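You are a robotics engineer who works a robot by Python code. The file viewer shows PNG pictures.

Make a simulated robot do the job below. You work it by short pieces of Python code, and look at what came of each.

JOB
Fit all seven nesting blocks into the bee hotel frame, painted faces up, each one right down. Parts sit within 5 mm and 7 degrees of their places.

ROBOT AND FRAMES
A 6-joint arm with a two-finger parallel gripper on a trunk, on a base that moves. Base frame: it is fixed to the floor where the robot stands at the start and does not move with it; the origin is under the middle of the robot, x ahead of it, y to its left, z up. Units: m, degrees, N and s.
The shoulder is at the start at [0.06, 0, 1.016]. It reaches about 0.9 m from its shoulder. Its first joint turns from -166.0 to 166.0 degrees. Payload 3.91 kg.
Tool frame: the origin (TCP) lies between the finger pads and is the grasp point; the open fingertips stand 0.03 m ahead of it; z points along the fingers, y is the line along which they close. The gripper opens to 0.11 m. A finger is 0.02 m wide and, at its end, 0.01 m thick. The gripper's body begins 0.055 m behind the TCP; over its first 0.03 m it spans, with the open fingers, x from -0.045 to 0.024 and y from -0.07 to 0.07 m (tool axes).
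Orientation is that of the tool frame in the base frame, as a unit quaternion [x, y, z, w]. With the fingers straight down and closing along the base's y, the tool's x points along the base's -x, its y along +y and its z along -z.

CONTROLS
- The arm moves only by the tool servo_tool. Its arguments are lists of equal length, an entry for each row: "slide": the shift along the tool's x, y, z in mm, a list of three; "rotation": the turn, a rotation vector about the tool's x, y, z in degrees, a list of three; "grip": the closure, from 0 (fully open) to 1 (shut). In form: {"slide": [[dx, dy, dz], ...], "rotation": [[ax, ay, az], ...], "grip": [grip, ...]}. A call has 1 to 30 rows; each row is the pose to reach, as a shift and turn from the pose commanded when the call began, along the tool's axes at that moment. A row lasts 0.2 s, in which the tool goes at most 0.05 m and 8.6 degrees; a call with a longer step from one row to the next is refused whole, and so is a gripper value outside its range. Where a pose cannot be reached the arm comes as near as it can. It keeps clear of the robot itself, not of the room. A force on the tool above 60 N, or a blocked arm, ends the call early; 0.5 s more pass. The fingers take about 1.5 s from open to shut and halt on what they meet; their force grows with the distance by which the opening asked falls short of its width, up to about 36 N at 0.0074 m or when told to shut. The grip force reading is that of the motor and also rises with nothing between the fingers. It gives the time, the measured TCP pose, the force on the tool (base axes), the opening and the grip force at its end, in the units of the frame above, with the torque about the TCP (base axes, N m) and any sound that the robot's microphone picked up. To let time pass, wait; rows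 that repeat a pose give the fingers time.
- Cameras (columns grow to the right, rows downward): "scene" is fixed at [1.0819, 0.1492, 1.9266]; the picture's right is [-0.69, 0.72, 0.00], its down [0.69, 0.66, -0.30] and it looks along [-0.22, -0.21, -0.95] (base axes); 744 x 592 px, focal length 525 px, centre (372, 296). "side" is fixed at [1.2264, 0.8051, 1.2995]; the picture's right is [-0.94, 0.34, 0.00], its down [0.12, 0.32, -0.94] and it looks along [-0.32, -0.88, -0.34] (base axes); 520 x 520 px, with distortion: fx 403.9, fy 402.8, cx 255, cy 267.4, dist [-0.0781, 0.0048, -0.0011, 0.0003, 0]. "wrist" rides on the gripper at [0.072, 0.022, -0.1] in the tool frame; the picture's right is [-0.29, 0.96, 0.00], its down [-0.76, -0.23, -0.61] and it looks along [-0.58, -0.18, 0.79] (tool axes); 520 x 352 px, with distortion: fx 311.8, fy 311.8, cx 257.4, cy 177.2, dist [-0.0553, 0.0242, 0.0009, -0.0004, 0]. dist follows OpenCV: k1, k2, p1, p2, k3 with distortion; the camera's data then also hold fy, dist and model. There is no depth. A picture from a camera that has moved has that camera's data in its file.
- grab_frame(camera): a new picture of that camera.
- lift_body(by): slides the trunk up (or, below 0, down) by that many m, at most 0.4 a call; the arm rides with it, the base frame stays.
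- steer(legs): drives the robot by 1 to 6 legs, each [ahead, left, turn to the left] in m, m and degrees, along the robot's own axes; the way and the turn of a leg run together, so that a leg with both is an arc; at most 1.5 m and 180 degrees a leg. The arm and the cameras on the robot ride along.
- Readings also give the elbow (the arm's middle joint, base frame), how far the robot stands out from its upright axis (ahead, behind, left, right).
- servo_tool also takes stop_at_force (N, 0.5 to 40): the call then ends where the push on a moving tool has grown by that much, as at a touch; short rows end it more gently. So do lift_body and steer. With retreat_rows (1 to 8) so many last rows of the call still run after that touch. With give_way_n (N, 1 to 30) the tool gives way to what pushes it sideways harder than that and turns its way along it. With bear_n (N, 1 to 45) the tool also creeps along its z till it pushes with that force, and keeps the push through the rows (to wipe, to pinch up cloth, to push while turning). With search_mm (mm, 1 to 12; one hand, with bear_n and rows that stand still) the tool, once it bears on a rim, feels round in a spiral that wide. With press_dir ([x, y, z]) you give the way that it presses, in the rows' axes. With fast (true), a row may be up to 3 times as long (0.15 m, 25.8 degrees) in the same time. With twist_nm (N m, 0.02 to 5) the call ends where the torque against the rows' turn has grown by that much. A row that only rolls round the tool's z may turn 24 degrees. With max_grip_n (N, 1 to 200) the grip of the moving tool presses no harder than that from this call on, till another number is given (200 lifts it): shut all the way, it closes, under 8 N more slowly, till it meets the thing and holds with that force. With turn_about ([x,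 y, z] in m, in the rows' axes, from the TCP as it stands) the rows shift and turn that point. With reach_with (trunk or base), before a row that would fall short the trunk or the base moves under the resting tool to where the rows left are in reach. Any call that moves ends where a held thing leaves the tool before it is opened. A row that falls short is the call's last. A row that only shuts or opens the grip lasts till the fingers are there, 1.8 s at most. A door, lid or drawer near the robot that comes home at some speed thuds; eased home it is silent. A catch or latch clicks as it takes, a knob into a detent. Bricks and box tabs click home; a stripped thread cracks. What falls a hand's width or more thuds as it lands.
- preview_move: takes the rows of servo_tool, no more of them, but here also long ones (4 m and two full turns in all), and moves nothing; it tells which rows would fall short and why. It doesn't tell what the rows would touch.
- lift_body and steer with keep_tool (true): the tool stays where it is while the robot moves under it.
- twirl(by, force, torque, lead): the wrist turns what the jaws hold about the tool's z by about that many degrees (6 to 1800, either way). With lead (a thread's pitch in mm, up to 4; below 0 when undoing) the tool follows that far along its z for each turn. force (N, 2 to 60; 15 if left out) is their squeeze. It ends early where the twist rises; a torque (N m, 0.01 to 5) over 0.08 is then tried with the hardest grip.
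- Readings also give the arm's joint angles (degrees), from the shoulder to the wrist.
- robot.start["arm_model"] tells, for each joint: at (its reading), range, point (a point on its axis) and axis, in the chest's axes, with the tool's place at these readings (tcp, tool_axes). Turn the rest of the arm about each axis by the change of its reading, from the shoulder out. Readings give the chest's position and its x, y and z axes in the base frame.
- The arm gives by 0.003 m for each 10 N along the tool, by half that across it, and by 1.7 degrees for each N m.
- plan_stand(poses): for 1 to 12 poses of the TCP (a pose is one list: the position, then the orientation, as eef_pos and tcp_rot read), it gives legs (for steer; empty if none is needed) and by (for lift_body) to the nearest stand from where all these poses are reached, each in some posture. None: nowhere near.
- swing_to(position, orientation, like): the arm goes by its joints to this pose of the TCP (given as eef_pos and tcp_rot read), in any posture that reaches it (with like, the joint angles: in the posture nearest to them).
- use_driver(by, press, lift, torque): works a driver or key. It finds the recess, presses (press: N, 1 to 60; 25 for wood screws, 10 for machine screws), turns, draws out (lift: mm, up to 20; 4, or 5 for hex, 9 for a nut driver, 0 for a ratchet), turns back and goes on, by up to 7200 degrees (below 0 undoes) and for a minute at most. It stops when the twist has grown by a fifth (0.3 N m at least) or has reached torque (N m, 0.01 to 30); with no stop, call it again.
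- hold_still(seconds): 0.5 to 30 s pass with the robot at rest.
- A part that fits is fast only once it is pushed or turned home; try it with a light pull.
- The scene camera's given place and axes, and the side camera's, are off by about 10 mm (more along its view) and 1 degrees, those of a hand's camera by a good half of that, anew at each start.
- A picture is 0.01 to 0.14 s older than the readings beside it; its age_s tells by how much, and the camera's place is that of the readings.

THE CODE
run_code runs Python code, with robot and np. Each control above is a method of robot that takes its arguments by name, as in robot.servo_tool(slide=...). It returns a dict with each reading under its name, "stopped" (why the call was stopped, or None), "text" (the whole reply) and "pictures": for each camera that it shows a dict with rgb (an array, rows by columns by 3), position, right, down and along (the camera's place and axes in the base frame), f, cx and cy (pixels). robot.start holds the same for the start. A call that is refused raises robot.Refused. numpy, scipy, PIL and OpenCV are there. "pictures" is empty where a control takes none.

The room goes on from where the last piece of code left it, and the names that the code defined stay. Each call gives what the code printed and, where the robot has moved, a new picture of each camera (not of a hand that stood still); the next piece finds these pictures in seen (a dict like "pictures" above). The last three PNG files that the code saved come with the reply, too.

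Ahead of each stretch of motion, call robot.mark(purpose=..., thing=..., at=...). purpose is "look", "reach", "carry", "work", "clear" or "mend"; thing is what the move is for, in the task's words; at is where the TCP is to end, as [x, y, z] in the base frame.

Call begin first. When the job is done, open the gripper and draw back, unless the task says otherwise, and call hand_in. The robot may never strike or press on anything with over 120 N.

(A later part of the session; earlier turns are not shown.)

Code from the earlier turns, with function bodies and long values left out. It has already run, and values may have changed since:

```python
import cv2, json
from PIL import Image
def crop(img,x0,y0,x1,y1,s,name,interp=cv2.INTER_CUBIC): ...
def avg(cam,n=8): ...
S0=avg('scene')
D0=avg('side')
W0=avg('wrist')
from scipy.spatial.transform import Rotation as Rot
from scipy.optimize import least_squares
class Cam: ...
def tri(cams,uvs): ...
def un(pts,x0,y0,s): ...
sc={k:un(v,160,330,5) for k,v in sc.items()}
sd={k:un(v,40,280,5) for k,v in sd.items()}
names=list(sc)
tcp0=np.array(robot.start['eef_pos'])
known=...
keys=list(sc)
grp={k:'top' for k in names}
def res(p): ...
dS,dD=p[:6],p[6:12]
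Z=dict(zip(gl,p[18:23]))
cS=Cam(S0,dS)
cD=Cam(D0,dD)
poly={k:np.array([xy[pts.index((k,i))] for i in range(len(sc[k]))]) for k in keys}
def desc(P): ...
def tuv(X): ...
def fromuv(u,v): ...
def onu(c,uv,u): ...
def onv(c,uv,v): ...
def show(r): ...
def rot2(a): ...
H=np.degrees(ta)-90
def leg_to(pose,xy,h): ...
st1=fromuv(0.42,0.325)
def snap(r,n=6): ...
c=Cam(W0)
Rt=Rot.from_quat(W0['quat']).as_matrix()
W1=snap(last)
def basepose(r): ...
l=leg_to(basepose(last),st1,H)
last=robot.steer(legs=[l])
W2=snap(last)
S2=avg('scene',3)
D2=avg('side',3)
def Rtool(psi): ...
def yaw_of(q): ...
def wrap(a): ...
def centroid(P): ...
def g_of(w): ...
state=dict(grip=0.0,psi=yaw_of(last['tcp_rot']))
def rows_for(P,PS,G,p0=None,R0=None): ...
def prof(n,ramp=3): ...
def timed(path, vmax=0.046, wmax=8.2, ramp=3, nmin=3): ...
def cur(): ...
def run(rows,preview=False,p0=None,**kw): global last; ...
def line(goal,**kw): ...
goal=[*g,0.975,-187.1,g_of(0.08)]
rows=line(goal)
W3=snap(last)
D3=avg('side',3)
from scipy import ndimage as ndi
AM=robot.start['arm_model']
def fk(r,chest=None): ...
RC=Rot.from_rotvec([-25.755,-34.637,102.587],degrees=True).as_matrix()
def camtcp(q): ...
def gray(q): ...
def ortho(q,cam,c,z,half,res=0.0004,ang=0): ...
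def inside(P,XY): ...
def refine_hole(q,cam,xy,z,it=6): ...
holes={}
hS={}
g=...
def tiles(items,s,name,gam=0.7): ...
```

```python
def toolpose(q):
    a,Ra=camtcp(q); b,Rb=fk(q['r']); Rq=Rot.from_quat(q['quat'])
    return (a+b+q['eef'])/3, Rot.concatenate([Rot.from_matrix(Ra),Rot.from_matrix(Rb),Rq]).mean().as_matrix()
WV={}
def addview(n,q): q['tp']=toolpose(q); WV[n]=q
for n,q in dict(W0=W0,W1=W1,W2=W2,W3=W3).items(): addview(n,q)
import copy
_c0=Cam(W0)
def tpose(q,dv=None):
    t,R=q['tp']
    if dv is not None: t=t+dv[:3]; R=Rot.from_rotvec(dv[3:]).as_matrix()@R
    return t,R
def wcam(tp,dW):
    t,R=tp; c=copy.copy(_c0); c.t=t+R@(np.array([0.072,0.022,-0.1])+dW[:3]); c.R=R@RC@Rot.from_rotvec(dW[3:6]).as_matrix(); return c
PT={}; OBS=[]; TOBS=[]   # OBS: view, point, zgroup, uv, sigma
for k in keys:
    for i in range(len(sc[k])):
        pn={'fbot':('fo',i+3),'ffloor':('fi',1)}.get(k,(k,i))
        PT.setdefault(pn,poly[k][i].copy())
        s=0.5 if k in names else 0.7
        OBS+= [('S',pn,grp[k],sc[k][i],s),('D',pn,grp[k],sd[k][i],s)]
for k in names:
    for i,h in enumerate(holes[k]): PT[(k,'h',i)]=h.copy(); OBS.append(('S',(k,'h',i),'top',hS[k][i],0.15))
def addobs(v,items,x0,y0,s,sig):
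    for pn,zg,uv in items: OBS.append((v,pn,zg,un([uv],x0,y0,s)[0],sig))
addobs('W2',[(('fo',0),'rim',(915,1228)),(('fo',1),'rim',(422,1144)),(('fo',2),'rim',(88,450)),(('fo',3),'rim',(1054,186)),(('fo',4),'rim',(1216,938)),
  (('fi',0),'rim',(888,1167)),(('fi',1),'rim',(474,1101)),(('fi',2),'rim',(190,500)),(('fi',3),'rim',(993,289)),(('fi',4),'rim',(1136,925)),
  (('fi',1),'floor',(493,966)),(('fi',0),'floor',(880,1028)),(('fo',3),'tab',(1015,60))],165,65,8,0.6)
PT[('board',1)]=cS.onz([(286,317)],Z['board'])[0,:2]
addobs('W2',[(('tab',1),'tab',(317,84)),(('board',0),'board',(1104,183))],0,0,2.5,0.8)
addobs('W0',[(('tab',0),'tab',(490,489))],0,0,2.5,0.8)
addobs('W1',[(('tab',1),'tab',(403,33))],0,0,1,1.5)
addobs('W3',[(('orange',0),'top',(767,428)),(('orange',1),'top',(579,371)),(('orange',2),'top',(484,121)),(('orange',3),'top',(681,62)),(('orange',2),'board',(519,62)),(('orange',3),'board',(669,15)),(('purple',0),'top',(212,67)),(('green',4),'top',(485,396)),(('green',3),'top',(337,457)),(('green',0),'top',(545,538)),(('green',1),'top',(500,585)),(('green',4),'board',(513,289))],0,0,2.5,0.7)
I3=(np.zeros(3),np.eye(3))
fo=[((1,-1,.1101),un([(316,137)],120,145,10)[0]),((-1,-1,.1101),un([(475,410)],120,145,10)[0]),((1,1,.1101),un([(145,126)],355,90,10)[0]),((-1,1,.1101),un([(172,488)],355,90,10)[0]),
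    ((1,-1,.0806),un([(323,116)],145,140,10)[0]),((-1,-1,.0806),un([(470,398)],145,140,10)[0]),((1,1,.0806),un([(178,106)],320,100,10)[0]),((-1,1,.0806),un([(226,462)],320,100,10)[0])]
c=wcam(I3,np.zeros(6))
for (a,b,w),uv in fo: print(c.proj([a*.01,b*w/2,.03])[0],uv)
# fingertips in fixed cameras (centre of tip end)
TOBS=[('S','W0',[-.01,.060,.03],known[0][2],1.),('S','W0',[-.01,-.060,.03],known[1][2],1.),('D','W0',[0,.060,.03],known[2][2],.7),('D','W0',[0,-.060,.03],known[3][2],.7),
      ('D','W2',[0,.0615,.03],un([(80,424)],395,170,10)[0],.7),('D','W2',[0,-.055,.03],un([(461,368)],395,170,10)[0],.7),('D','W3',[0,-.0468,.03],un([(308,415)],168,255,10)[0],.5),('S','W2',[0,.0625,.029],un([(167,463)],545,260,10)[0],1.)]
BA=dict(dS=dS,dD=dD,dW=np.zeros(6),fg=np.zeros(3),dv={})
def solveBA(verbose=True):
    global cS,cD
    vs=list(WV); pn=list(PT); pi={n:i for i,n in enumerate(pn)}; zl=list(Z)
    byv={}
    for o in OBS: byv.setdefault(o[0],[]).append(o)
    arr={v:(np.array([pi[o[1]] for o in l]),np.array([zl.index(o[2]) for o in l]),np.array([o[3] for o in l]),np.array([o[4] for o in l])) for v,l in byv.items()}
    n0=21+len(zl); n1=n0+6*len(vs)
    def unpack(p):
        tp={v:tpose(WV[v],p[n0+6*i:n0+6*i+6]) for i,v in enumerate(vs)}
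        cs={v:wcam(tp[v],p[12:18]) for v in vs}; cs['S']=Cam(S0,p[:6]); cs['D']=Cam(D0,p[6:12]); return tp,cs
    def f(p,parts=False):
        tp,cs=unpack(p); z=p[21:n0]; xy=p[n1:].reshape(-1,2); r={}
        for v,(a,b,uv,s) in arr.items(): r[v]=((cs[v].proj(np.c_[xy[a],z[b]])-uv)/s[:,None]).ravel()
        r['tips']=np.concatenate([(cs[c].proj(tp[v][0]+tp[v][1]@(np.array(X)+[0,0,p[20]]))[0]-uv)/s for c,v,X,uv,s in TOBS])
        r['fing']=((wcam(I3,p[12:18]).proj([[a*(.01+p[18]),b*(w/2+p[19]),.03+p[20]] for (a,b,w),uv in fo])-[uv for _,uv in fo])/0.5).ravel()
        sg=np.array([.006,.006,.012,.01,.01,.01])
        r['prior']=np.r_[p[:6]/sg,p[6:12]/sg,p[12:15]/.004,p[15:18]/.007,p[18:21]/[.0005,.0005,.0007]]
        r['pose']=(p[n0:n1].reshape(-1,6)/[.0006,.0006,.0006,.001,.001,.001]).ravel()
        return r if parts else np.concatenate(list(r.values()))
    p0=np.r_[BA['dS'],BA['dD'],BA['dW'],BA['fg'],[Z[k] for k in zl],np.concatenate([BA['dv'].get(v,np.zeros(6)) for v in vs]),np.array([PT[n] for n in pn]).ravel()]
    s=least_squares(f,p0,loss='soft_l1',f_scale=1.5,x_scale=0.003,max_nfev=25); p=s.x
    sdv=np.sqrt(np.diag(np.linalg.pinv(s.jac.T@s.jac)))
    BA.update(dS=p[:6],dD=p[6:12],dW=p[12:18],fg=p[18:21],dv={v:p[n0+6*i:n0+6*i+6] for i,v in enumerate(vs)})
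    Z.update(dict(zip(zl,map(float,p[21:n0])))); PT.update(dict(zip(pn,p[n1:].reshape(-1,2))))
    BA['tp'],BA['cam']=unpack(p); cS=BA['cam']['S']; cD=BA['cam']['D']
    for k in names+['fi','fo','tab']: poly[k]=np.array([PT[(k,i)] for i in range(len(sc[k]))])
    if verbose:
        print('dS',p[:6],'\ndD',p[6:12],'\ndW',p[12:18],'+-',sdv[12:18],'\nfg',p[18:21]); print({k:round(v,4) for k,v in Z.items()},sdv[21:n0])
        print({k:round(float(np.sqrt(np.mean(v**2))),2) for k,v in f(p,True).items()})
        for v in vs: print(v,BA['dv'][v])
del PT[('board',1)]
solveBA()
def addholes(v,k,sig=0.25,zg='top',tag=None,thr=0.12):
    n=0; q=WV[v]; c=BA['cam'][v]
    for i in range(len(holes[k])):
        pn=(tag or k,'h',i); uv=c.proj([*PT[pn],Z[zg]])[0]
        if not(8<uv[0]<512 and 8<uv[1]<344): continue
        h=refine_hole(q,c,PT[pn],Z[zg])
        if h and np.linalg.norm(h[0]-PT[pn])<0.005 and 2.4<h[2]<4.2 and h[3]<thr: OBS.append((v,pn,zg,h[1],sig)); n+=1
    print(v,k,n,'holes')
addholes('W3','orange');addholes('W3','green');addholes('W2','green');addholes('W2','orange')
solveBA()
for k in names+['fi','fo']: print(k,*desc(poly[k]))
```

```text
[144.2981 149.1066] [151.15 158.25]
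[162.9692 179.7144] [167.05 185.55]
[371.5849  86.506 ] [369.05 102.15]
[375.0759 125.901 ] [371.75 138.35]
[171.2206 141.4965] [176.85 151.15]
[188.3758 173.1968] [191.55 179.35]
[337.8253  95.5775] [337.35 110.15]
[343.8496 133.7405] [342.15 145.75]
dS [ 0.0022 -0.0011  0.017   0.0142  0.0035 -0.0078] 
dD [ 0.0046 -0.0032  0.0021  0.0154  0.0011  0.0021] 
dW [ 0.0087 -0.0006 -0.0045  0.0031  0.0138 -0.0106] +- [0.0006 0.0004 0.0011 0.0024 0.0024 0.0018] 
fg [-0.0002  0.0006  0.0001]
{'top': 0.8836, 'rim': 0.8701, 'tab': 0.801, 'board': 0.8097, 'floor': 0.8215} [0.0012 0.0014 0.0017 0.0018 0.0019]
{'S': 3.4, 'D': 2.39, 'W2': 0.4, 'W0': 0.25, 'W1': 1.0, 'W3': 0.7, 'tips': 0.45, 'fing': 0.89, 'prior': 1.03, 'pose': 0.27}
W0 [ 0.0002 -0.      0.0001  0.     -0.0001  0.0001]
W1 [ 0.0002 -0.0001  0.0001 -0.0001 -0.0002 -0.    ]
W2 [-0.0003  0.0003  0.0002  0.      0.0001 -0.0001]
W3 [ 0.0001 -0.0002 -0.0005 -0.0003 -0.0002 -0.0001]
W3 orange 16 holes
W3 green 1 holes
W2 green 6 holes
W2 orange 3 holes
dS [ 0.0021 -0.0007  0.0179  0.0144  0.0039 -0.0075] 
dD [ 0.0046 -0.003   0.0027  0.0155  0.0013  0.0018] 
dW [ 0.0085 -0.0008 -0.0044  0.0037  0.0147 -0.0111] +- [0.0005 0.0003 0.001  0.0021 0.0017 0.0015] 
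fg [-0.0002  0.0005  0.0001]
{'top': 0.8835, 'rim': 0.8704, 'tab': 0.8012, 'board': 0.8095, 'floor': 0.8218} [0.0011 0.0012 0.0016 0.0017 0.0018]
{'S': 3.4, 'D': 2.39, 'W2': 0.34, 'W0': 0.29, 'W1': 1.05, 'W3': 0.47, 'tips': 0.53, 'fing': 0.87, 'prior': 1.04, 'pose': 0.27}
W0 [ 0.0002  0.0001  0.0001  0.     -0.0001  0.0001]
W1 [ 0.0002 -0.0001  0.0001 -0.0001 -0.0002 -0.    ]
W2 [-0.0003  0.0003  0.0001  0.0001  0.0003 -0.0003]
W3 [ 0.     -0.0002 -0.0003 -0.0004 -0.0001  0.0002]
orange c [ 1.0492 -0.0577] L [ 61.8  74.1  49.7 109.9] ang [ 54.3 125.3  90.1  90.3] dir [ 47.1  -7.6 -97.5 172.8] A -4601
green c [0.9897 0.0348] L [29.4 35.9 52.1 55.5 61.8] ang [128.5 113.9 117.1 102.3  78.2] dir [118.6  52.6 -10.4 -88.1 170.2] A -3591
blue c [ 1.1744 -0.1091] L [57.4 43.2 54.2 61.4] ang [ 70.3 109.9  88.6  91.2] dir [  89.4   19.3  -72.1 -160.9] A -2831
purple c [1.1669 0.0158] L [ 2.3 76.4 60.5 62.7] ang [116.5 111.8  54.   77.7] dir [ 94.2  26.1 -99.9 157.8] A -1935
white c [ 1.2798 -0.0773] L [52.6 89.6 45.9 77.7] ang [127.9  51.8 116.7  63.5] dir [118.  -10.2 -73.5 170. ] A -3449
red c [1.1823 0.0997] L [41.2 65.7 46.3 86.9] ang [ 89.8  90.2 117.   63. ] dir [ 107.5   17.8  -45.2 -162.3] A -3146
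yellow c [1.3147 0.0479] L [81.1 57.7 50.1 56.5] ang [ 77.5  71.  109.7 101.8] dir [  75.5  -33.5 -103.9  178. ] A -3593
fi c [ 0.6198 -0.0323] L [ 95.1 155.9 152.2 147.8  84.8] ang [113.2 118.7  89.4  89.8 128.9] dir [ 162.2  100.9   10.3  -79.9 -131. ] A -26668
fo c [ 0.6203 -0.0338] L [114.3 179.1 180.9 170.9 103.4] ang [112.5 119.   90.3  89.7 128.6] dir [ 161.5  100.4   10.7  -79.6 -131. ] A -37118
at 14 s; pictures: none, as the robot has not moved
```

```python
OBS[:]=[(o[0],('purple',1),*o[2:]) if o[0]=='W3' and o[1]==('purple',0) else o for o in OBS]
PT[('purple',0)]=cS.onz(sc['purple'][0],Z['top'])[0,:2]
solveBA()
for k in names+['fi','fo']: print(k,*desc(poly[k]))
hh=np.array([PT[('orange','h',i)] for i in range(16)]); print(((hh-centroid(poly['orange']))@rot2(np.radians(172.7))*1000).round(1).tolist())
def overlay(q,c,polys,s,name,box=None,gam=1.0):
    x0,y0,x1,y1=box or (0,0,q['rgb'].shape[1],q['rgb'].shape[0])
    im=cv2.resize(np.clip(255*(q['f32'][y0:y1,x0:x1]/255)**gam,0,255).astype(np.uint8),None,fx=s,fy=s,interpolation=cv2.INTER_CUBIC)
    for P,z,col in polys:
        Q=np.vstack([a+(b-a)*np.linspace(0,1,12)[:,None] for a,b in zip(P,np.roll(P,-1,0))]); X=np.c_[Q,np.full(len(Q),z)]
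        if ((X-c.t)@c.R[:,2]).min()<0.03: continue
        uv=(c.proj(X)-[x0,y0]+.5)*s-.5
        cv2.polylines(im,[(uv*16).astype(np.int32)],True,col,1,cv2.LINE_AA,4)
    Image.fromarray(im).save(name)
overlay(W2,BA['cam']['W2'],[(poly['fi'],Z['rim'],(0,255,255)),(poly['fi'],Z['floor'],(0,255,0)),(poly['fo'],Z['rim'],(0,255,255))],8,'a.png',(165,65,325,225))
overlay(W3,BA['cam']['W3'],[(poly[k],Z[z],(0,255,255)) for k in ['orange','green','purple'] for z in ('top','board')],2.5,'b.png')
overlay(D0,cD,[(poly[k],Z[z],(0,255,255)) for k in names for z in ('top','board')],5,'c.png',(40,280,280,420))
```

```text
dS [ 0.0012 -0.001   0.0179  0.014   0.0049 -0.0073] 
dD [ 0.0039 -0.0031  0.0024  0.0151  0.002   0.0015] 
dW [ 0.0084 -0.0008 -0.0046  0.0049  0.0144 -0.0116] +- [0.0005 0.0003 0.001  0.002  0.0017 0.0015] 
fg [-0.0002  0.0005  0.0001]
{'top': 0.8831, 'rim': 0.8702, 'tab': 0.8009, 'board': 0.809, 'floor': 0.8216} [0.0011 0.0012 0.0016 0.0017 0.0018]
{'S': 0.38, 'D': 0.58, 'W2': 0.33, 'W0': 0.32, 'W1': 1.03, 'W3': 0.36, 'tips': 0.58, 'fing': 0.86, 'prior': 1.04, 'pose': 0.3}
W0 [ 0.0002  0.0001  0.      0.     -0.0001  0.0001]
W1 [ 0.0002 -0.0001  0.0001 -0.0001 -0.0002 -0.    ]
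W2 [-0.0004  0.0002  0.0002 -0.0001  0.0002 -0.0006]
W3 [ 0.0001 -0.0002 -0.0003 -0.0004 -0.0003  0.0004]
orange c [ 1.0492 -0.0576] L [ 61.9  74.2  49.8 110.1] ang [ 54.3 125.3  90.1  90.3] dir [ 47.2  -7.5 -97.5 172.9] A -4613
green c [0.9898 0.0349] L [29.4 36.  52.1 55.5 61.8] ang [128.4 113.8 117.2 102.2  78.3] dir [118.6  52.5 -10.3 -88.1 170.2] A -3591
blue c [ 1.1744 -0.1091] L [57.4 43.2 54.2 61.5] ang [ 70.3 109.9  88.6  91.2] dir [  89.4   19.3  -72.1 -160.9] A -2831
purple c [1.1663 0.0024] L [54.1 76.9 60.5 67.3] ang [ 62.  119.2  53.5 125.3] dir [  87.4   26.5 -100.  -154.6] A -3479
white c [ 1.2798 -0.0773] L [52.6 89.6 45.9 77.7] ang [127.9  51.8 116.7  63.5] dir [117.9 -10.2 -73.5 170. ] A -3448
red c [1.1825 0.0997] L [41.2 65.7 46.3 86.9] ang [ 89.8  90.3 117.   63. ] dir [ 107.5   17.7  -45.2 -162.3] A -3147
yellow c [1.3148 0.0479] L [81.1 57.7 50.1 56.5] ang [ 77.5  71.  109.7 101.8] dir [  75.4  -33.6 -103.9  178. ] A -3594
fi c [ 0.6197 -0.0321] L [ 95.1 155.9 152.3 147.7  84.8] ang [113.3 118.7  89.4  89.8 128.8] dir [ 162.2  100.9   10.3  -79.9 -131.1] A -26658
fo c [ 0.6202 -0.0335] L [114.3 179.  181.  170.8 103.4] ang [112.5 119.   90.2  89.7 128.5] dir [ 161.5  100.4   10.7  -79.6 -131. ] A -37105
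[[20.5, -14.3], [6.5, -14.3], [-7.6, -14.4], [-21.6, -14.4], [-35.5, -14.5], [27.5, -1.2], [13.4, -1.2], [-0.7, -1.3], [-14.6, -1.4], [-28.6, -1.5], [34.4, 11.9], [20.4, 11.8], [6.3, 11.7], [-7.8, 11.6], [-21.7, 11.6], [-35.7, 11.5]]
at 14 s; pictures: a.png, b.png, c.png
```

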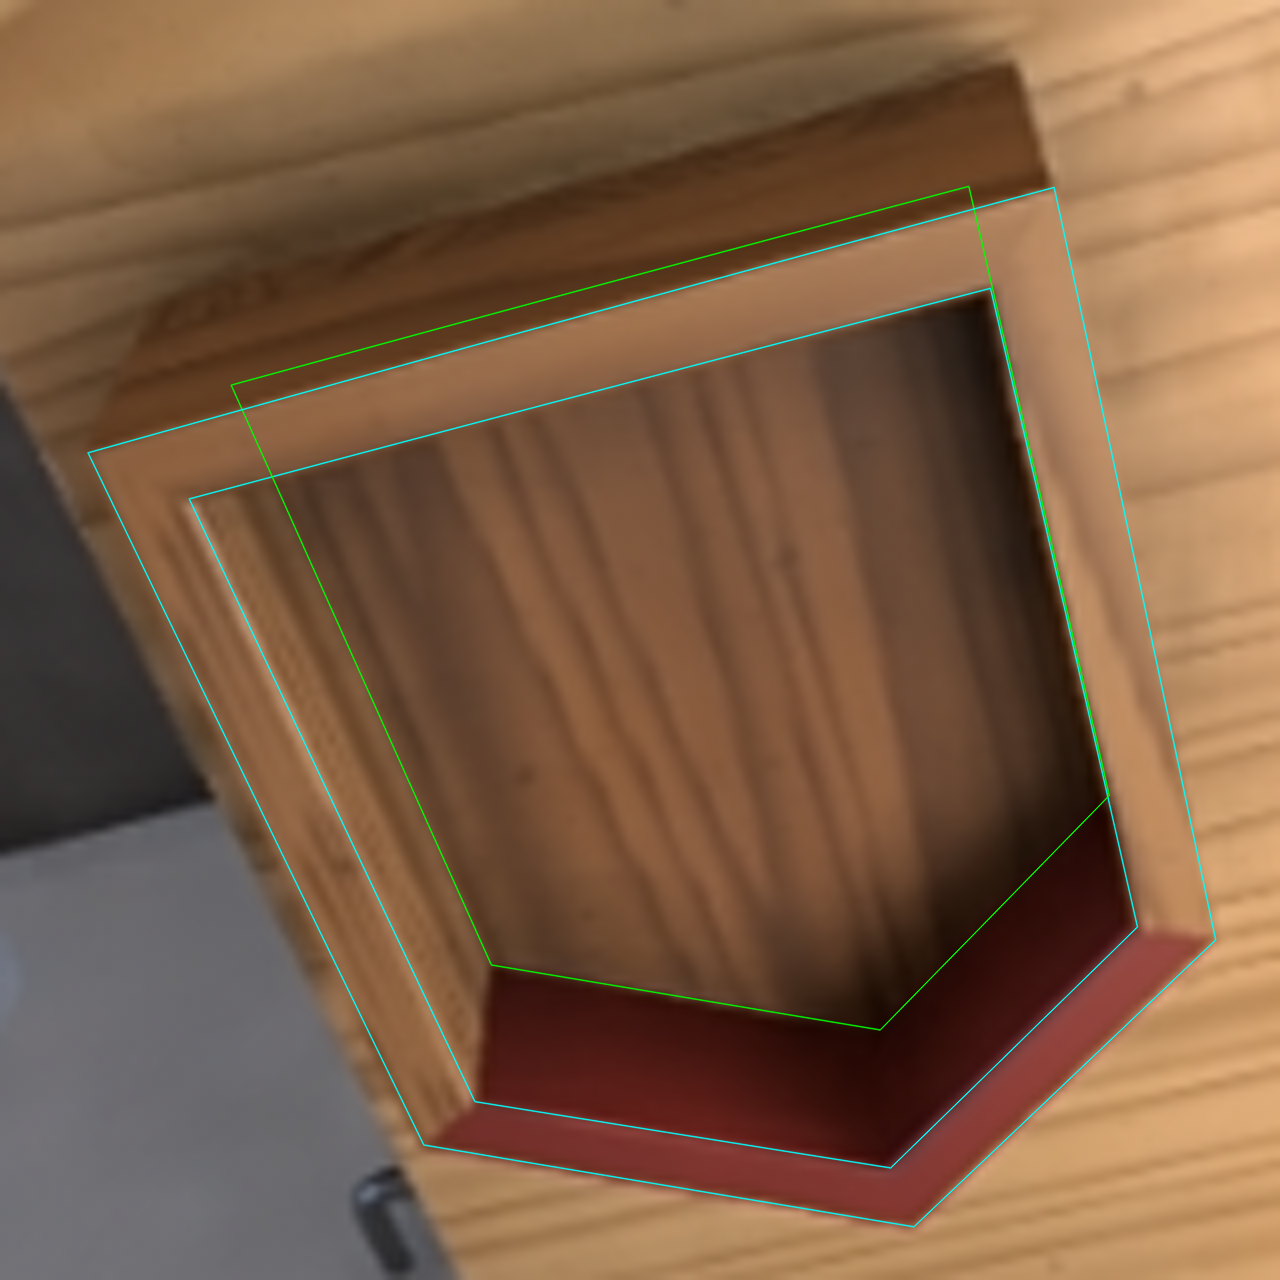

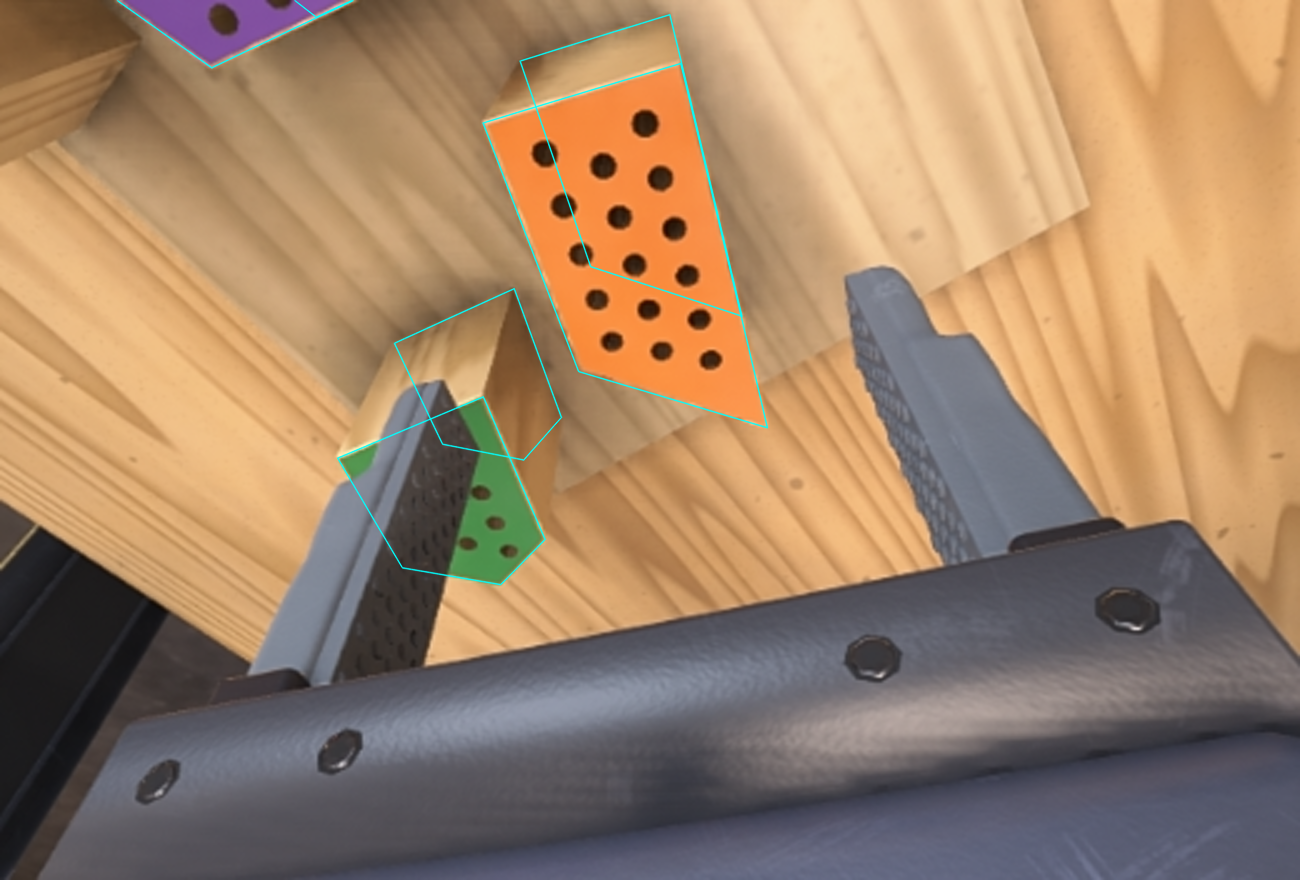

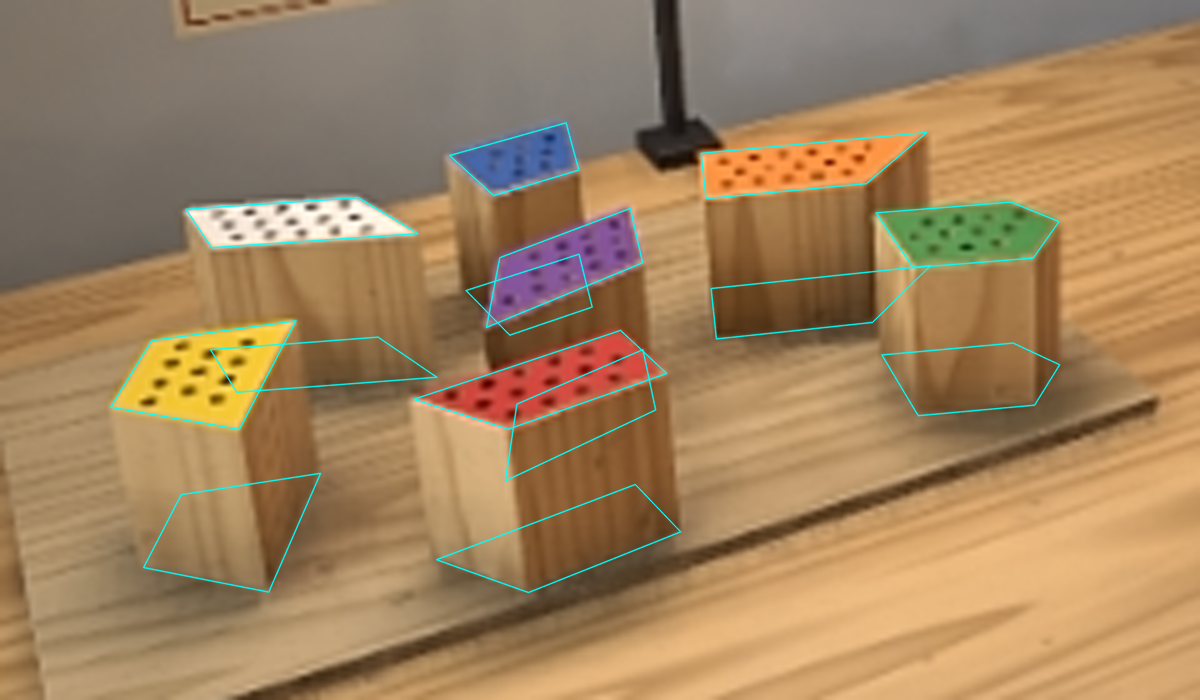

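```python
# block-local models from the 14 x 13 mm hole grid
UP=dict(orange=172.7,red=17.7,blue=-160.8,purple=-154.0,white=169.9,yellow=-104.3,green=170.0)
SIDES=dict(orange=(1,3),red=(1,3),blue=(1,3),purple=(1,3),white=(1,3),yellow=(0,2),green=(2,4))
def rigid(A,B):
    a=A-A.mean(0); b=B-B.mean(0); th=np.arctan2((a[:,0]*b[:,1]-a[:,1]*b[:,0]).sum(),(a*b).sum()); return B.mean(0)-rot2(th)@A.mean(0),th
M={}
def model(k):
    hh=np.array([PT[(k,'h',i)] for i in range(len(holes[k]))]); loc=(hh-hh[0])@rot2(np.radians(UP[k]))
    grid=np.c_[np.round(loc[:,0]/.007)*.007,np.round(loc[:,1]/.013)*.013]
    t,th=rigid(grid,hh); err=np.std(grid@rot2(th).T+t-hh)
    P=(poly[k]-t)@rot2(th); n=len(P); ys=[(P[i,1]+P[(i+1)%n,1])/2 for i in SIDES[k]]
    o=np.array([centroid(P)[0],np.mean(ys)])
    M[k]=dict(P=P-o,H=grid-o,w=abs(ys[0]-ys[1]),xy=t+rot2(th)@o,yaw=np.degrees(th))
    print(k,'xy',M[k]['xy'],'yaw %.1f w %.1f err %.2f'%(M[k]['yaw'],M[k]['w']*1e3,err*1e3),(M[k]['P']*1000).round(1).tolist())
for k in names: model(k)
def near(psi,ref): return ref+wrap(psi-ref)
def grasp(k,view,depth,xy=None,yaw=None):
    xy=M[k]['xy'] if xy is None else xy; yaw=M[k]['yaw'] if yaw is None else yaw
    p0=BA['tp'][view][0]; c=cur(); c[:3]=p0
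    goal=np.array([*xy,Z['top']+0.03-depth,near(yaw,c[3]),c[4]])
    s=prof(5,2); rows=c+s[:,None]*(goal-c); f=np.minimum(1,s/0.6)
    for j in (0,1,3): rows[:,j]=c[j]+f*(goal[j]-c[j])
    rows=np.vstack([rows,[*goal[:4],1.0]])
    robot.mark(purpose='reach',thing=k+' nesting block',at=[float(x) for x in goal[:3]])
    run(rows,p0=p0)
grasp('orange','W3',0.018)
W4=snap(last); print(toolpose(W4))
crop(W4['rgb'],0,0,520,352,2.5,'b.png')
```

```text
orange xy [ 1.0485 -0.0575] yaw 173.0 w 50.0 err 0.04 [[63.5, 24.9], [27.3, -25.3], [-47.0, -24.7], [-46.6, 25.1]]
green xy [0.9944 0.0349] yaw 170.6 w 54.7 err 0.11 [[23.3, 27.1], [41.4, 4.0], [24.5, -27.7], [-27.6, -26.9], [-38.5, 27.5]]
blue xy [ 1.1742 -0.1092] yaw -161.3 w 54.2 err 0.09 [[35.4, 27.3], [16.4, -26.8], [-26.8, -27.3], [-26.1, 26.9]]
purple xy [1.1667 0.0026] yaw -153.9 w 48.2 err 0.12 [[49.6, 23.7], [23.5, -23.8], [-53.4, -24.4], [-17.8, 24.5]]
white xy [ 1.2795 -0.0773] yaw 169.6 w 41.1 err 0.12 [[25.2, 20.8], [57.8, -20.4], [-31.8, -20.7], [-52.6, 20.3]]
red xy [1.1827 0.0998] yaw 17.3 w 41.2 err 0.07 [[-38.3, -20.9], [-38.5, 20.3], [27.2, 20.9], [48.6, -20.2]]
yellow xy [1.3148 0.0479] yaw -104.2 w 54.8 err 0.08 [[38.8, -27.7], [-42.3, -27.1], [-23.2, 27.3], [26.9, 27.5]]
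{'stopped': None, 'clock': 16.4, 'eef_pos': [1.0488, -0.0532, 0.8941], 'tcp_rot': [0.998, -0.062, -0.002, 0.0], 'force': [0.3, -0.7, 0.2], 'wrist_torque': [0.01, 0.04, -0.01], 'width': 0.0497, 'grasp_force': 36.0, 'joint angles': [-11.7, 71.0, 0.0, 46.7, -0.2, 62.2, 119.5], 'robot x, y, heading': [0.8024, 0.5833, -79.4], 'chest position': [0.8032, 0.578, 1.1368]}
  aim [   1.0485   -0.0575    0.8951 -187.0199    1.    ] yaw 172.89 ["joints allow a turn about the tool's z of: [50.0, -290.0]"]
cam in tool [ 0.0723  0.0238 -0.1   ] [-25.8363 -34.6505 102.5528]
(array([ 1.0482, -0.0538,  0.8945]), array([[ 0.9923, -0.124 , -0.0041],
       [-0.124 , -0.9923, -0.0006],
       [-0.004 ,  0.0011, -1.    ]]))
at 16 s; pictures: scene, wrist, side, b.png
```

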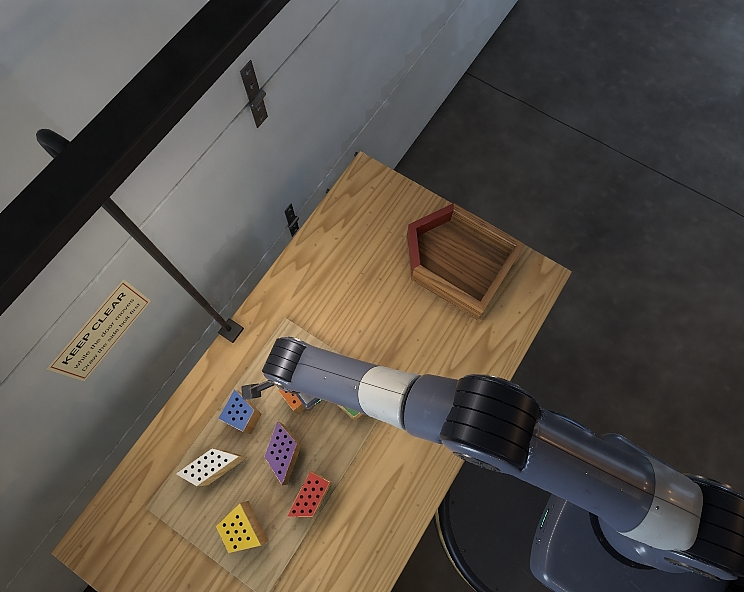

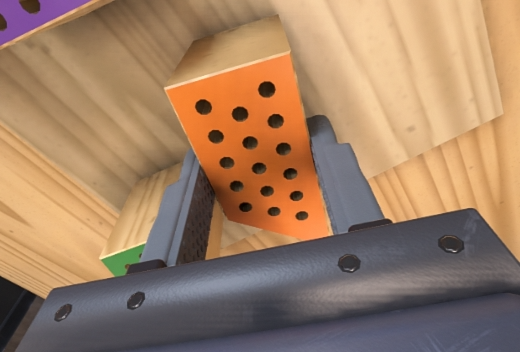

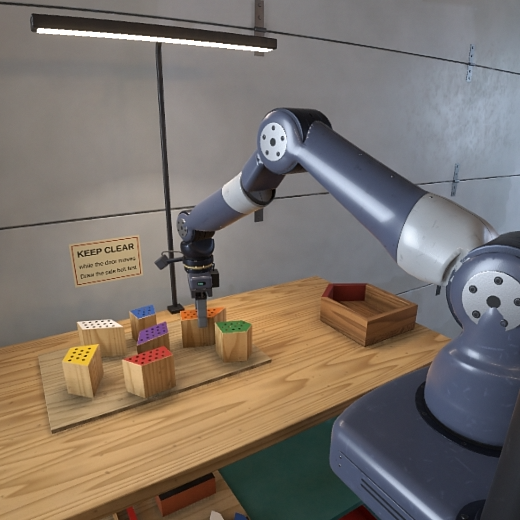

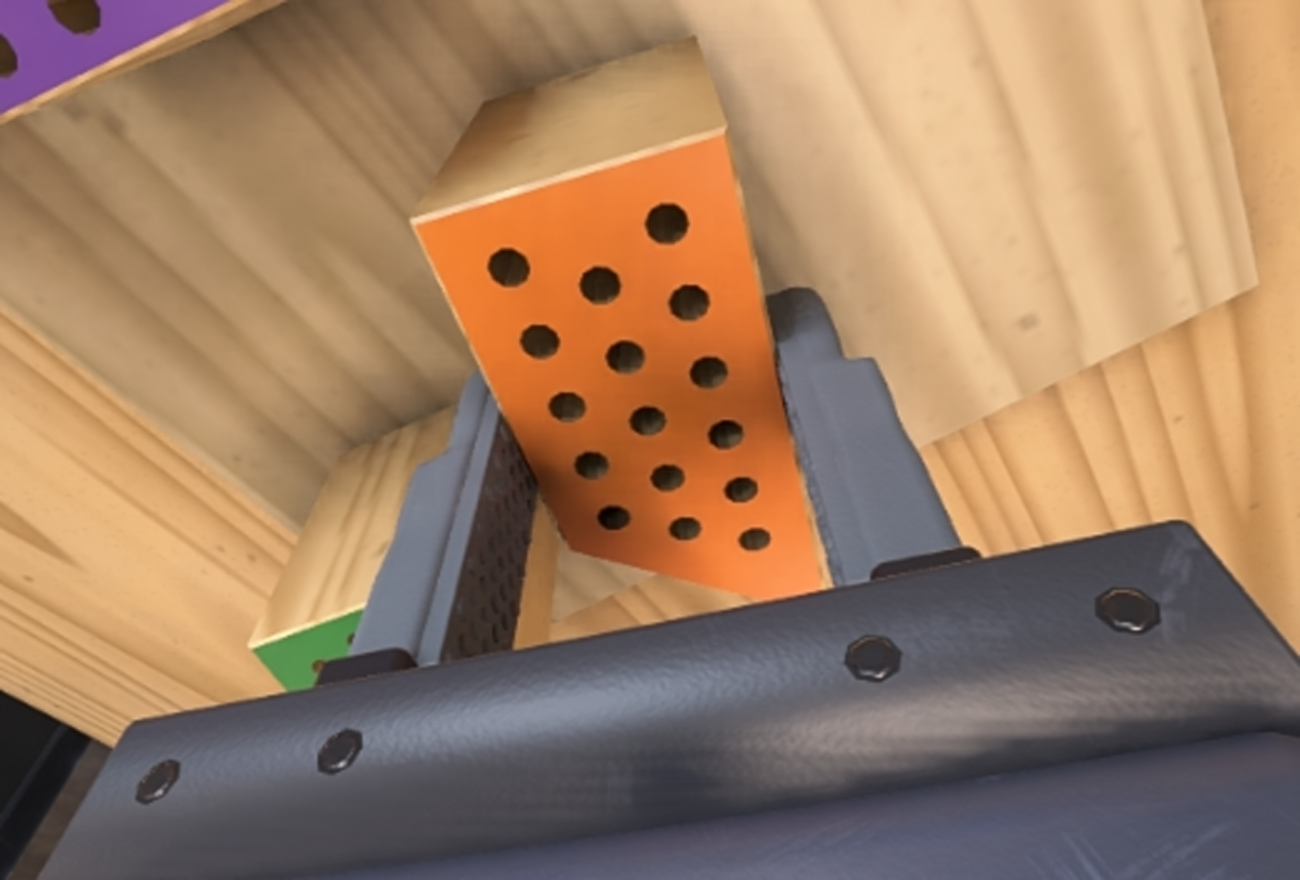

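```python
addview('W4',W4)
PT[('board',1)]=cS.onz([(286,317)],Z['board'])[0,:2]
addobs('W3',[(('board',1),'board',(1088,205))],0,0,2.5,0.8)
addobs('W4',[(('board',1),'board',(1257,285)),(('green',3),'top',(248,647))],0,0,2.5,0.8)
PT[('knot',0)]=BA['cam']['W3'].onz(un([(917,235)],0,0,2.5),Z['board'])[0,:2]
addobs('W3',[(('knot',0),'board',(917,235))],0,0,2.5,0.6); addobs('W4',[(('knot',0),'board',(1027,323))],0,0,2.5,0.6)
solveBA()
print(fk(W3['r'])[0],fk(W4['r'])[0]); print(last['text'])
def inhand(k,q,depth,verbose=True):
    # hand frame: a=-tool x (up), b=tool y (left), z up
    c=wcam((np.zeros(3),Rtool(0).as_matrix()),BA['dW']); z=-(0.03-depth); A=[];B=[]
    for h in M[k]['H']:
        r=refine_hole(q,c,h,z,10)
        if r and np.linalg.norm(r[0]-h)<0.006 and 2.4<r[2]<4.2 and r[3]<0.25: A.append(h);B.append(r[1])
    A=np.c_[np.array(A),np.zeros(len(A))];B=np.array(B)
    f=lambda p:(c.proj(Rot.from_rotvec(p[3:]).apply(A)+p[:3])-B).ravel()
    s=least_squares(f,[0,0,z,0,0,0],loss='soft_l1',f_scale=0.3,x_scale=0.01)
    s2=least_squares(lambda p:f(np.r_[p[:3],0,0,p[3]]),[0,0,z,0],loss='soft_l1',f_scale=0.3,x_scale=0.01)
    if verbose: print(k,len(A),'in hand mm',s.x[:3]*1e3,'deg',np.degrees(s.x[3:]),'rms',s.fun.std().round(2),'| level fit',s2.x[:3]*1e3,np.degrees(s2.x[3]).round(2),s2.fun.std().round(2))
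    return s.x,s2.x,c
ih,ih2,ch=inhand('orange',W4,0.018)
def place(P,xy,yaw): return P@rot2(np.radians(yaw)).T+xy
Pw=place(M['orange']['P'],ih2[:2],np.degrees(ih2[3]))
overlay(W4,ch,[(Pw,ih2[2],(0,255,255)),(Pw,ih2[2]-0.074,(0,255,0))],5,'b.png',(140,0,380,250))
# frame coordinates: a toward the roof, b to its left, origin at the corner fi[2]
def framefit():
    F=poly['fi']; G=poly['fo']
    d=(F[1]-F[2])+(F[4]-F[3])+(G[1]-G[2])+(G[4]-G[3])+rot2(-np.pi/2)@((F[3]-F[2])+(G[3]-G[2]))
    th=np.arctan2(d[1],d[0]); return F[2].copy(),np.degrees(th),(F-F[2])@rot2(th)
FO,FY,FL=framefit(); print(FO,FY,(FL*1e3).round(1))
def edges(P):
    e=np.roll(P,-1,0)-P; n=np.c_[-e[:,1],e[:,0]]/np.linalg.norm(e,axis=1)[:,None]; return n  # outward (clockwise)
def gap(P,Q): return max(max(((Q-a)@n).min() for a,n in zip(P,edges(P))),max(((P-a)@n).min() for a,n in zip(Q,edges(Q))))
def wallgaps(P,F): return np.array([-((P-a)@n).max() for a,n in zip(F,edges(F))])
L0=dict(orange=(.048,.026),purple=(.131,.026),blue=(.028,.081),yellow=(.089,.081),green=(.157,.081),red=(.04,.131),white=(.122,.131))
def lay(p):
    Q=[M[k]['P']+x for k,x in zip(L0,p.reshape(-1,2))]
    g=np.concatenate([wallgaps(q,FL) for q in Q]+[[gap(Q[i],Q[j]) for i in range(7) for j in range(i)]]); return np.maximum(0,0.004-g)
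s=least_squares(lay,np.array(list(L0.values())).ravel(),x_scale=0.001); LAY=dict(zip(L0,s.x.reshape(-1,2)))
print({k:(v*1e3).round(1) for k,v in LAY.items()}); print(((0.004-s.fun)[s.fun>0]*1e3).round(1))
cols=dict(orange=(240,140,60),purple=(140,80,180),blue=(70,110,200),yellow=(230,200,40),green=(70,160,80),red=(210,60,60),white=(235,235,235))
im=np.full((900,700,3),60,np.uint8); tf=lambda P:(np.c_[650-P[:,1]*4000,860-P[:,0]*4000]).astype(np.int32)
cv2.fillPoly(im,[tf(FL)],(0,0,0))
for k in LAY: cv2.fillPoly(im,[tf(M[k]['P']+LAY[k])],cols[k])
Image.fromarray(im).save('a.png')
```

```text
dS [ 0.0012 -0.0007  0.0179  0.014   0.0049 -0.0076] 
dD [ 0.0041 -0.0031  0.0023  0.0151  0.0018  0.0015] 
dW [ 0.0084 -0.0009 -0.0046  0.0051  0.0147 -0.0117] +- [0.0005 0.0003 0.001  0.002  0.0016 0.0015] 
fg [-0.0002  0.0006  0.0001]
{'top': 0.8832, 'rim': 0.8703, 'tab': 0.8009, 'board': 0.8089, 'floor': 0.8217} [0.001  0.0012 0.0016 0.0015 0.0018]
{'S': 0.39, 'D': 0.58, 'W2': 0.33, 'W0': 0.35, 'W1': 1.02, 'W3': 0.36, 'W4': 0.15, 'tips': 0.58, 'fing': 0.85, 'prior': 1.05, 'pose': 0.28}
W0 [ 0.0002  0.0001  0.      0.     -0.0001  0.0001]
W1 [ 0.0001 -0.0001  0.0001 -0.0001 -0.0002 -0.    ]
W2 [-0.0004  0.0002  0.0002 -0.0001  0.0002 -0.0005]
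W3 [ 0.0001  0.0001 -0.0003 -0.0002 -0.0003  0.0004]
W4 [-0.0001 -0.0004 -0.     -0.0001  0.      0.    ]
[ 1.0521 -0.0623  0.9777] [ 1.0472 -0.0531  0.8953]
clock: 16.4
eef_pos: [1.0488, -0.0532, 0.8941]
tcp_rot: [0.998, -0.062, -0.002, 0.0]
force: [0.3, -0.7, 0.2]
wrist_torque: [0.01, 0.04, -0.01]
width: 0.0497
grasp_force: 36.0
joint angles: [-11.7, 71.0, 0.0, 46.7, -0.2, 62.2, 119.5]
elbow: [0.9423, 0.2117, 1.2837]
joints allow a turn about the tool's z of: [50.0, -290.0]
trunk travel left (down, up): [-0.576, 0.014]
robot x, y, heading: [0.8024, 0.5833, -79.4]
stands out: [0.734, 0.296, 0.296, 0.296]
chest position: [0.8032, 0.578, 1.1368]
chest axes: [[0.1828, -0.9831, -0.0013], [0.9831, 0.1828, -0.0008], [0.001, -0.0012, 1.0]]
orange 16 in hand mm [ -0.4156  -0.5688 -11.3281] deg [-0.6505  0.0993 -0.0253] rms 0.2 | level fit [ -0.3668  -0.5803 -11.418 ] 0.06 0.23
[0.5248 0.0533] -79.49997692831603 [[200.9  84.9]
 [155.8   1.1]
 [  0.    0. ]
 [  0.4 152.3]
 [148.1 151.3]]
{'orange': array([48.6, 26.5]), 'purple': array([130.5,  25.5]), 'blue': array([28.6, 80.9]), 'yellow': array([88.4, 79.8]), 'green': array([156.3,  79.7]), 'red': array([ 40.4, 130. ]), 'white': array([122.4, 129.8])}
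[0.6 1.6 1.4 0.5 1.7 2.1 3.  1.4 1.  0.6 0.8 1.1 2.  0.9 2.2 1.5 2.8 1.6 1.2 2.5 1.9 2.  1.2]
at 16 s; pictures: b.png, a.png
```

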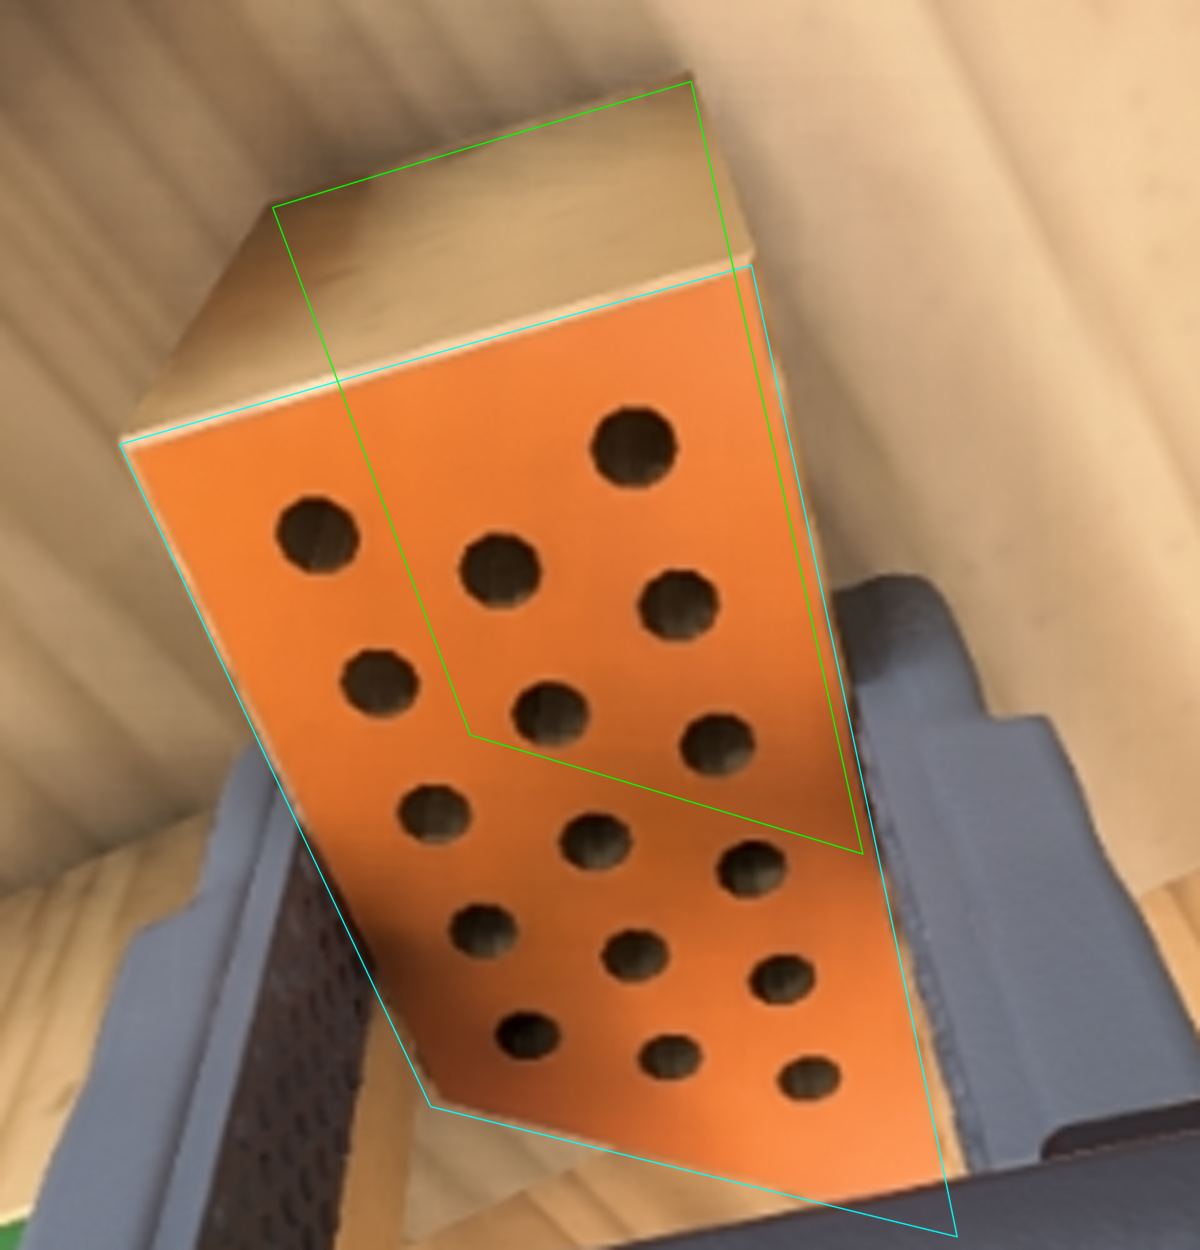

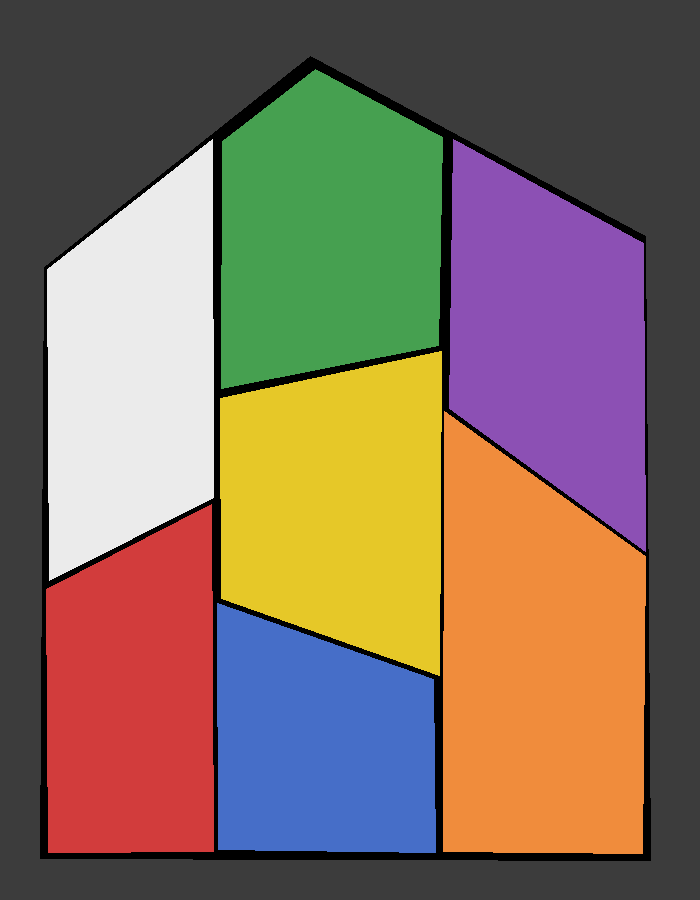

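```python
HB=0.0745
def F2W(ab): return FO+rot2(np.radians(FY))@np.array(ab)
def arc_path(c,goal,z1,z2,zc,r1=0.06,r2=0.06,gfrac=(0.1,0.6)):
    # straight up to z1, round into level travel at zc, round down from z2, straight down to goal
    c=np.array(c,float);goal=np.array(goal,float); D=np.linalg.norm(goal[:2]-c[:2]); t=np.linspace(0,1,40)[:,None]
    bez=lambda a,b,d:(1-t)**2*np.array(a)+2*t*(1-t)*np.array(b)+t**2*np.array(d)
    lin=lambda a,b:(1-t)*np.array(a)+t*np.array(b)
    sz=np.vstack([lin([0,c[2]],[0,z1]),bez([0,z1],[0,zc],[r1,zc]),lin([r1,zc],[D-r2,zc]),bez([D-r2,zc],[D,zc],[D,z2]),lin([D,z2],[D,goal[2]])])
    f=sz[:,:1]/D; P=c+f*(goal-c); P[:,2]=sz[:,1]; P[:,4]=c[4]+np.clip((f[:,0]-gfrac[0])/(gfrac[1]-gfrac[0]),0,1)*(goal[4]-c[4]); return P
tgt=F2W(LAY['orange']+[0.004,0.004]-ih2[:2])
p0=BA['tp']['W4'][0]; c=cur(); c[:3]=p0
rows=timed(arc_path(c,[*tgt,0.975,FY,1.0],0.975,0.985,1.02),ramp=4)
run(rows,preview=True,p0=p0)
robot.mark(purpose='carry',thing='orange nesting block',at=[*map(float,F2W(LAY['orange'])),0.908])
run(rows,p0=p0)
W5=snap(last); addview('W5',W5); print(W5['tp'])
crop(W5['rgb'],0,0,520,352,2.5,'b.png')
ih,ih2,ch=inhand('orange',W5,0.018)
overlay(W5,wcam(W5['tp'],BA['dW']),[(poly['fi'],Z['rim'],(0,255,255)),(poly['fi'],Z['floor'],(0,255,0)),(poly['fo'],Z['rim'],(0,255,255))],3,'a.png',(80,0,520,300))
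```

```text
20 rows: every row is in reach
{'stopped': None, 'clock': 21.4, 'eef_pos': [0.5641, 0.0038, 0.9755], 'tcp_rot': [0.637, 0.771, 0.0, -0.001], 'force': [0.2, -1.1, -2.6], 'wrist_torque': [0.02, -0.01, 0.0], 'width': 0.0497, 'grasp_force': 35.6, 'joint angles': [36.4, 56.6, 0.0, 60.5, -0.1, 62.8, -36.7], 'robot x, y, heading': [0.8024, 0.5833, -79.4], 'chest position': [0.8016, 0.5778, 1.137]}
  aim [  0.565    0.0069   0.975  -79.5      1.    ] yaw -79.13 ["joints allow a turn about the tool's z of: [210.0, -130.0]"]
cam in tool [ 0.0701  0.0213 -0.1003] [-25.7895 -34.6052 102.5257]
(array([0.5634, 0.0031, 0.9762]), array([[-0.189 ,  0.982 , -0.0016],
       [ 0.982 ,  0.189 ,  0.0008],
       [ 0.001 , -0.0014, -1.    ]]))
orange 16 in hand mm [ -0.3036  -0.3    -11.3188] deg [-0.0991  0.0433  0.137 ] rms 0.12 | level fit [ -0.2812  -0.3068 -11.3552] 0.15 0.13
at 21 s; pictures: scene, wrist, side, b.png, a.png
```

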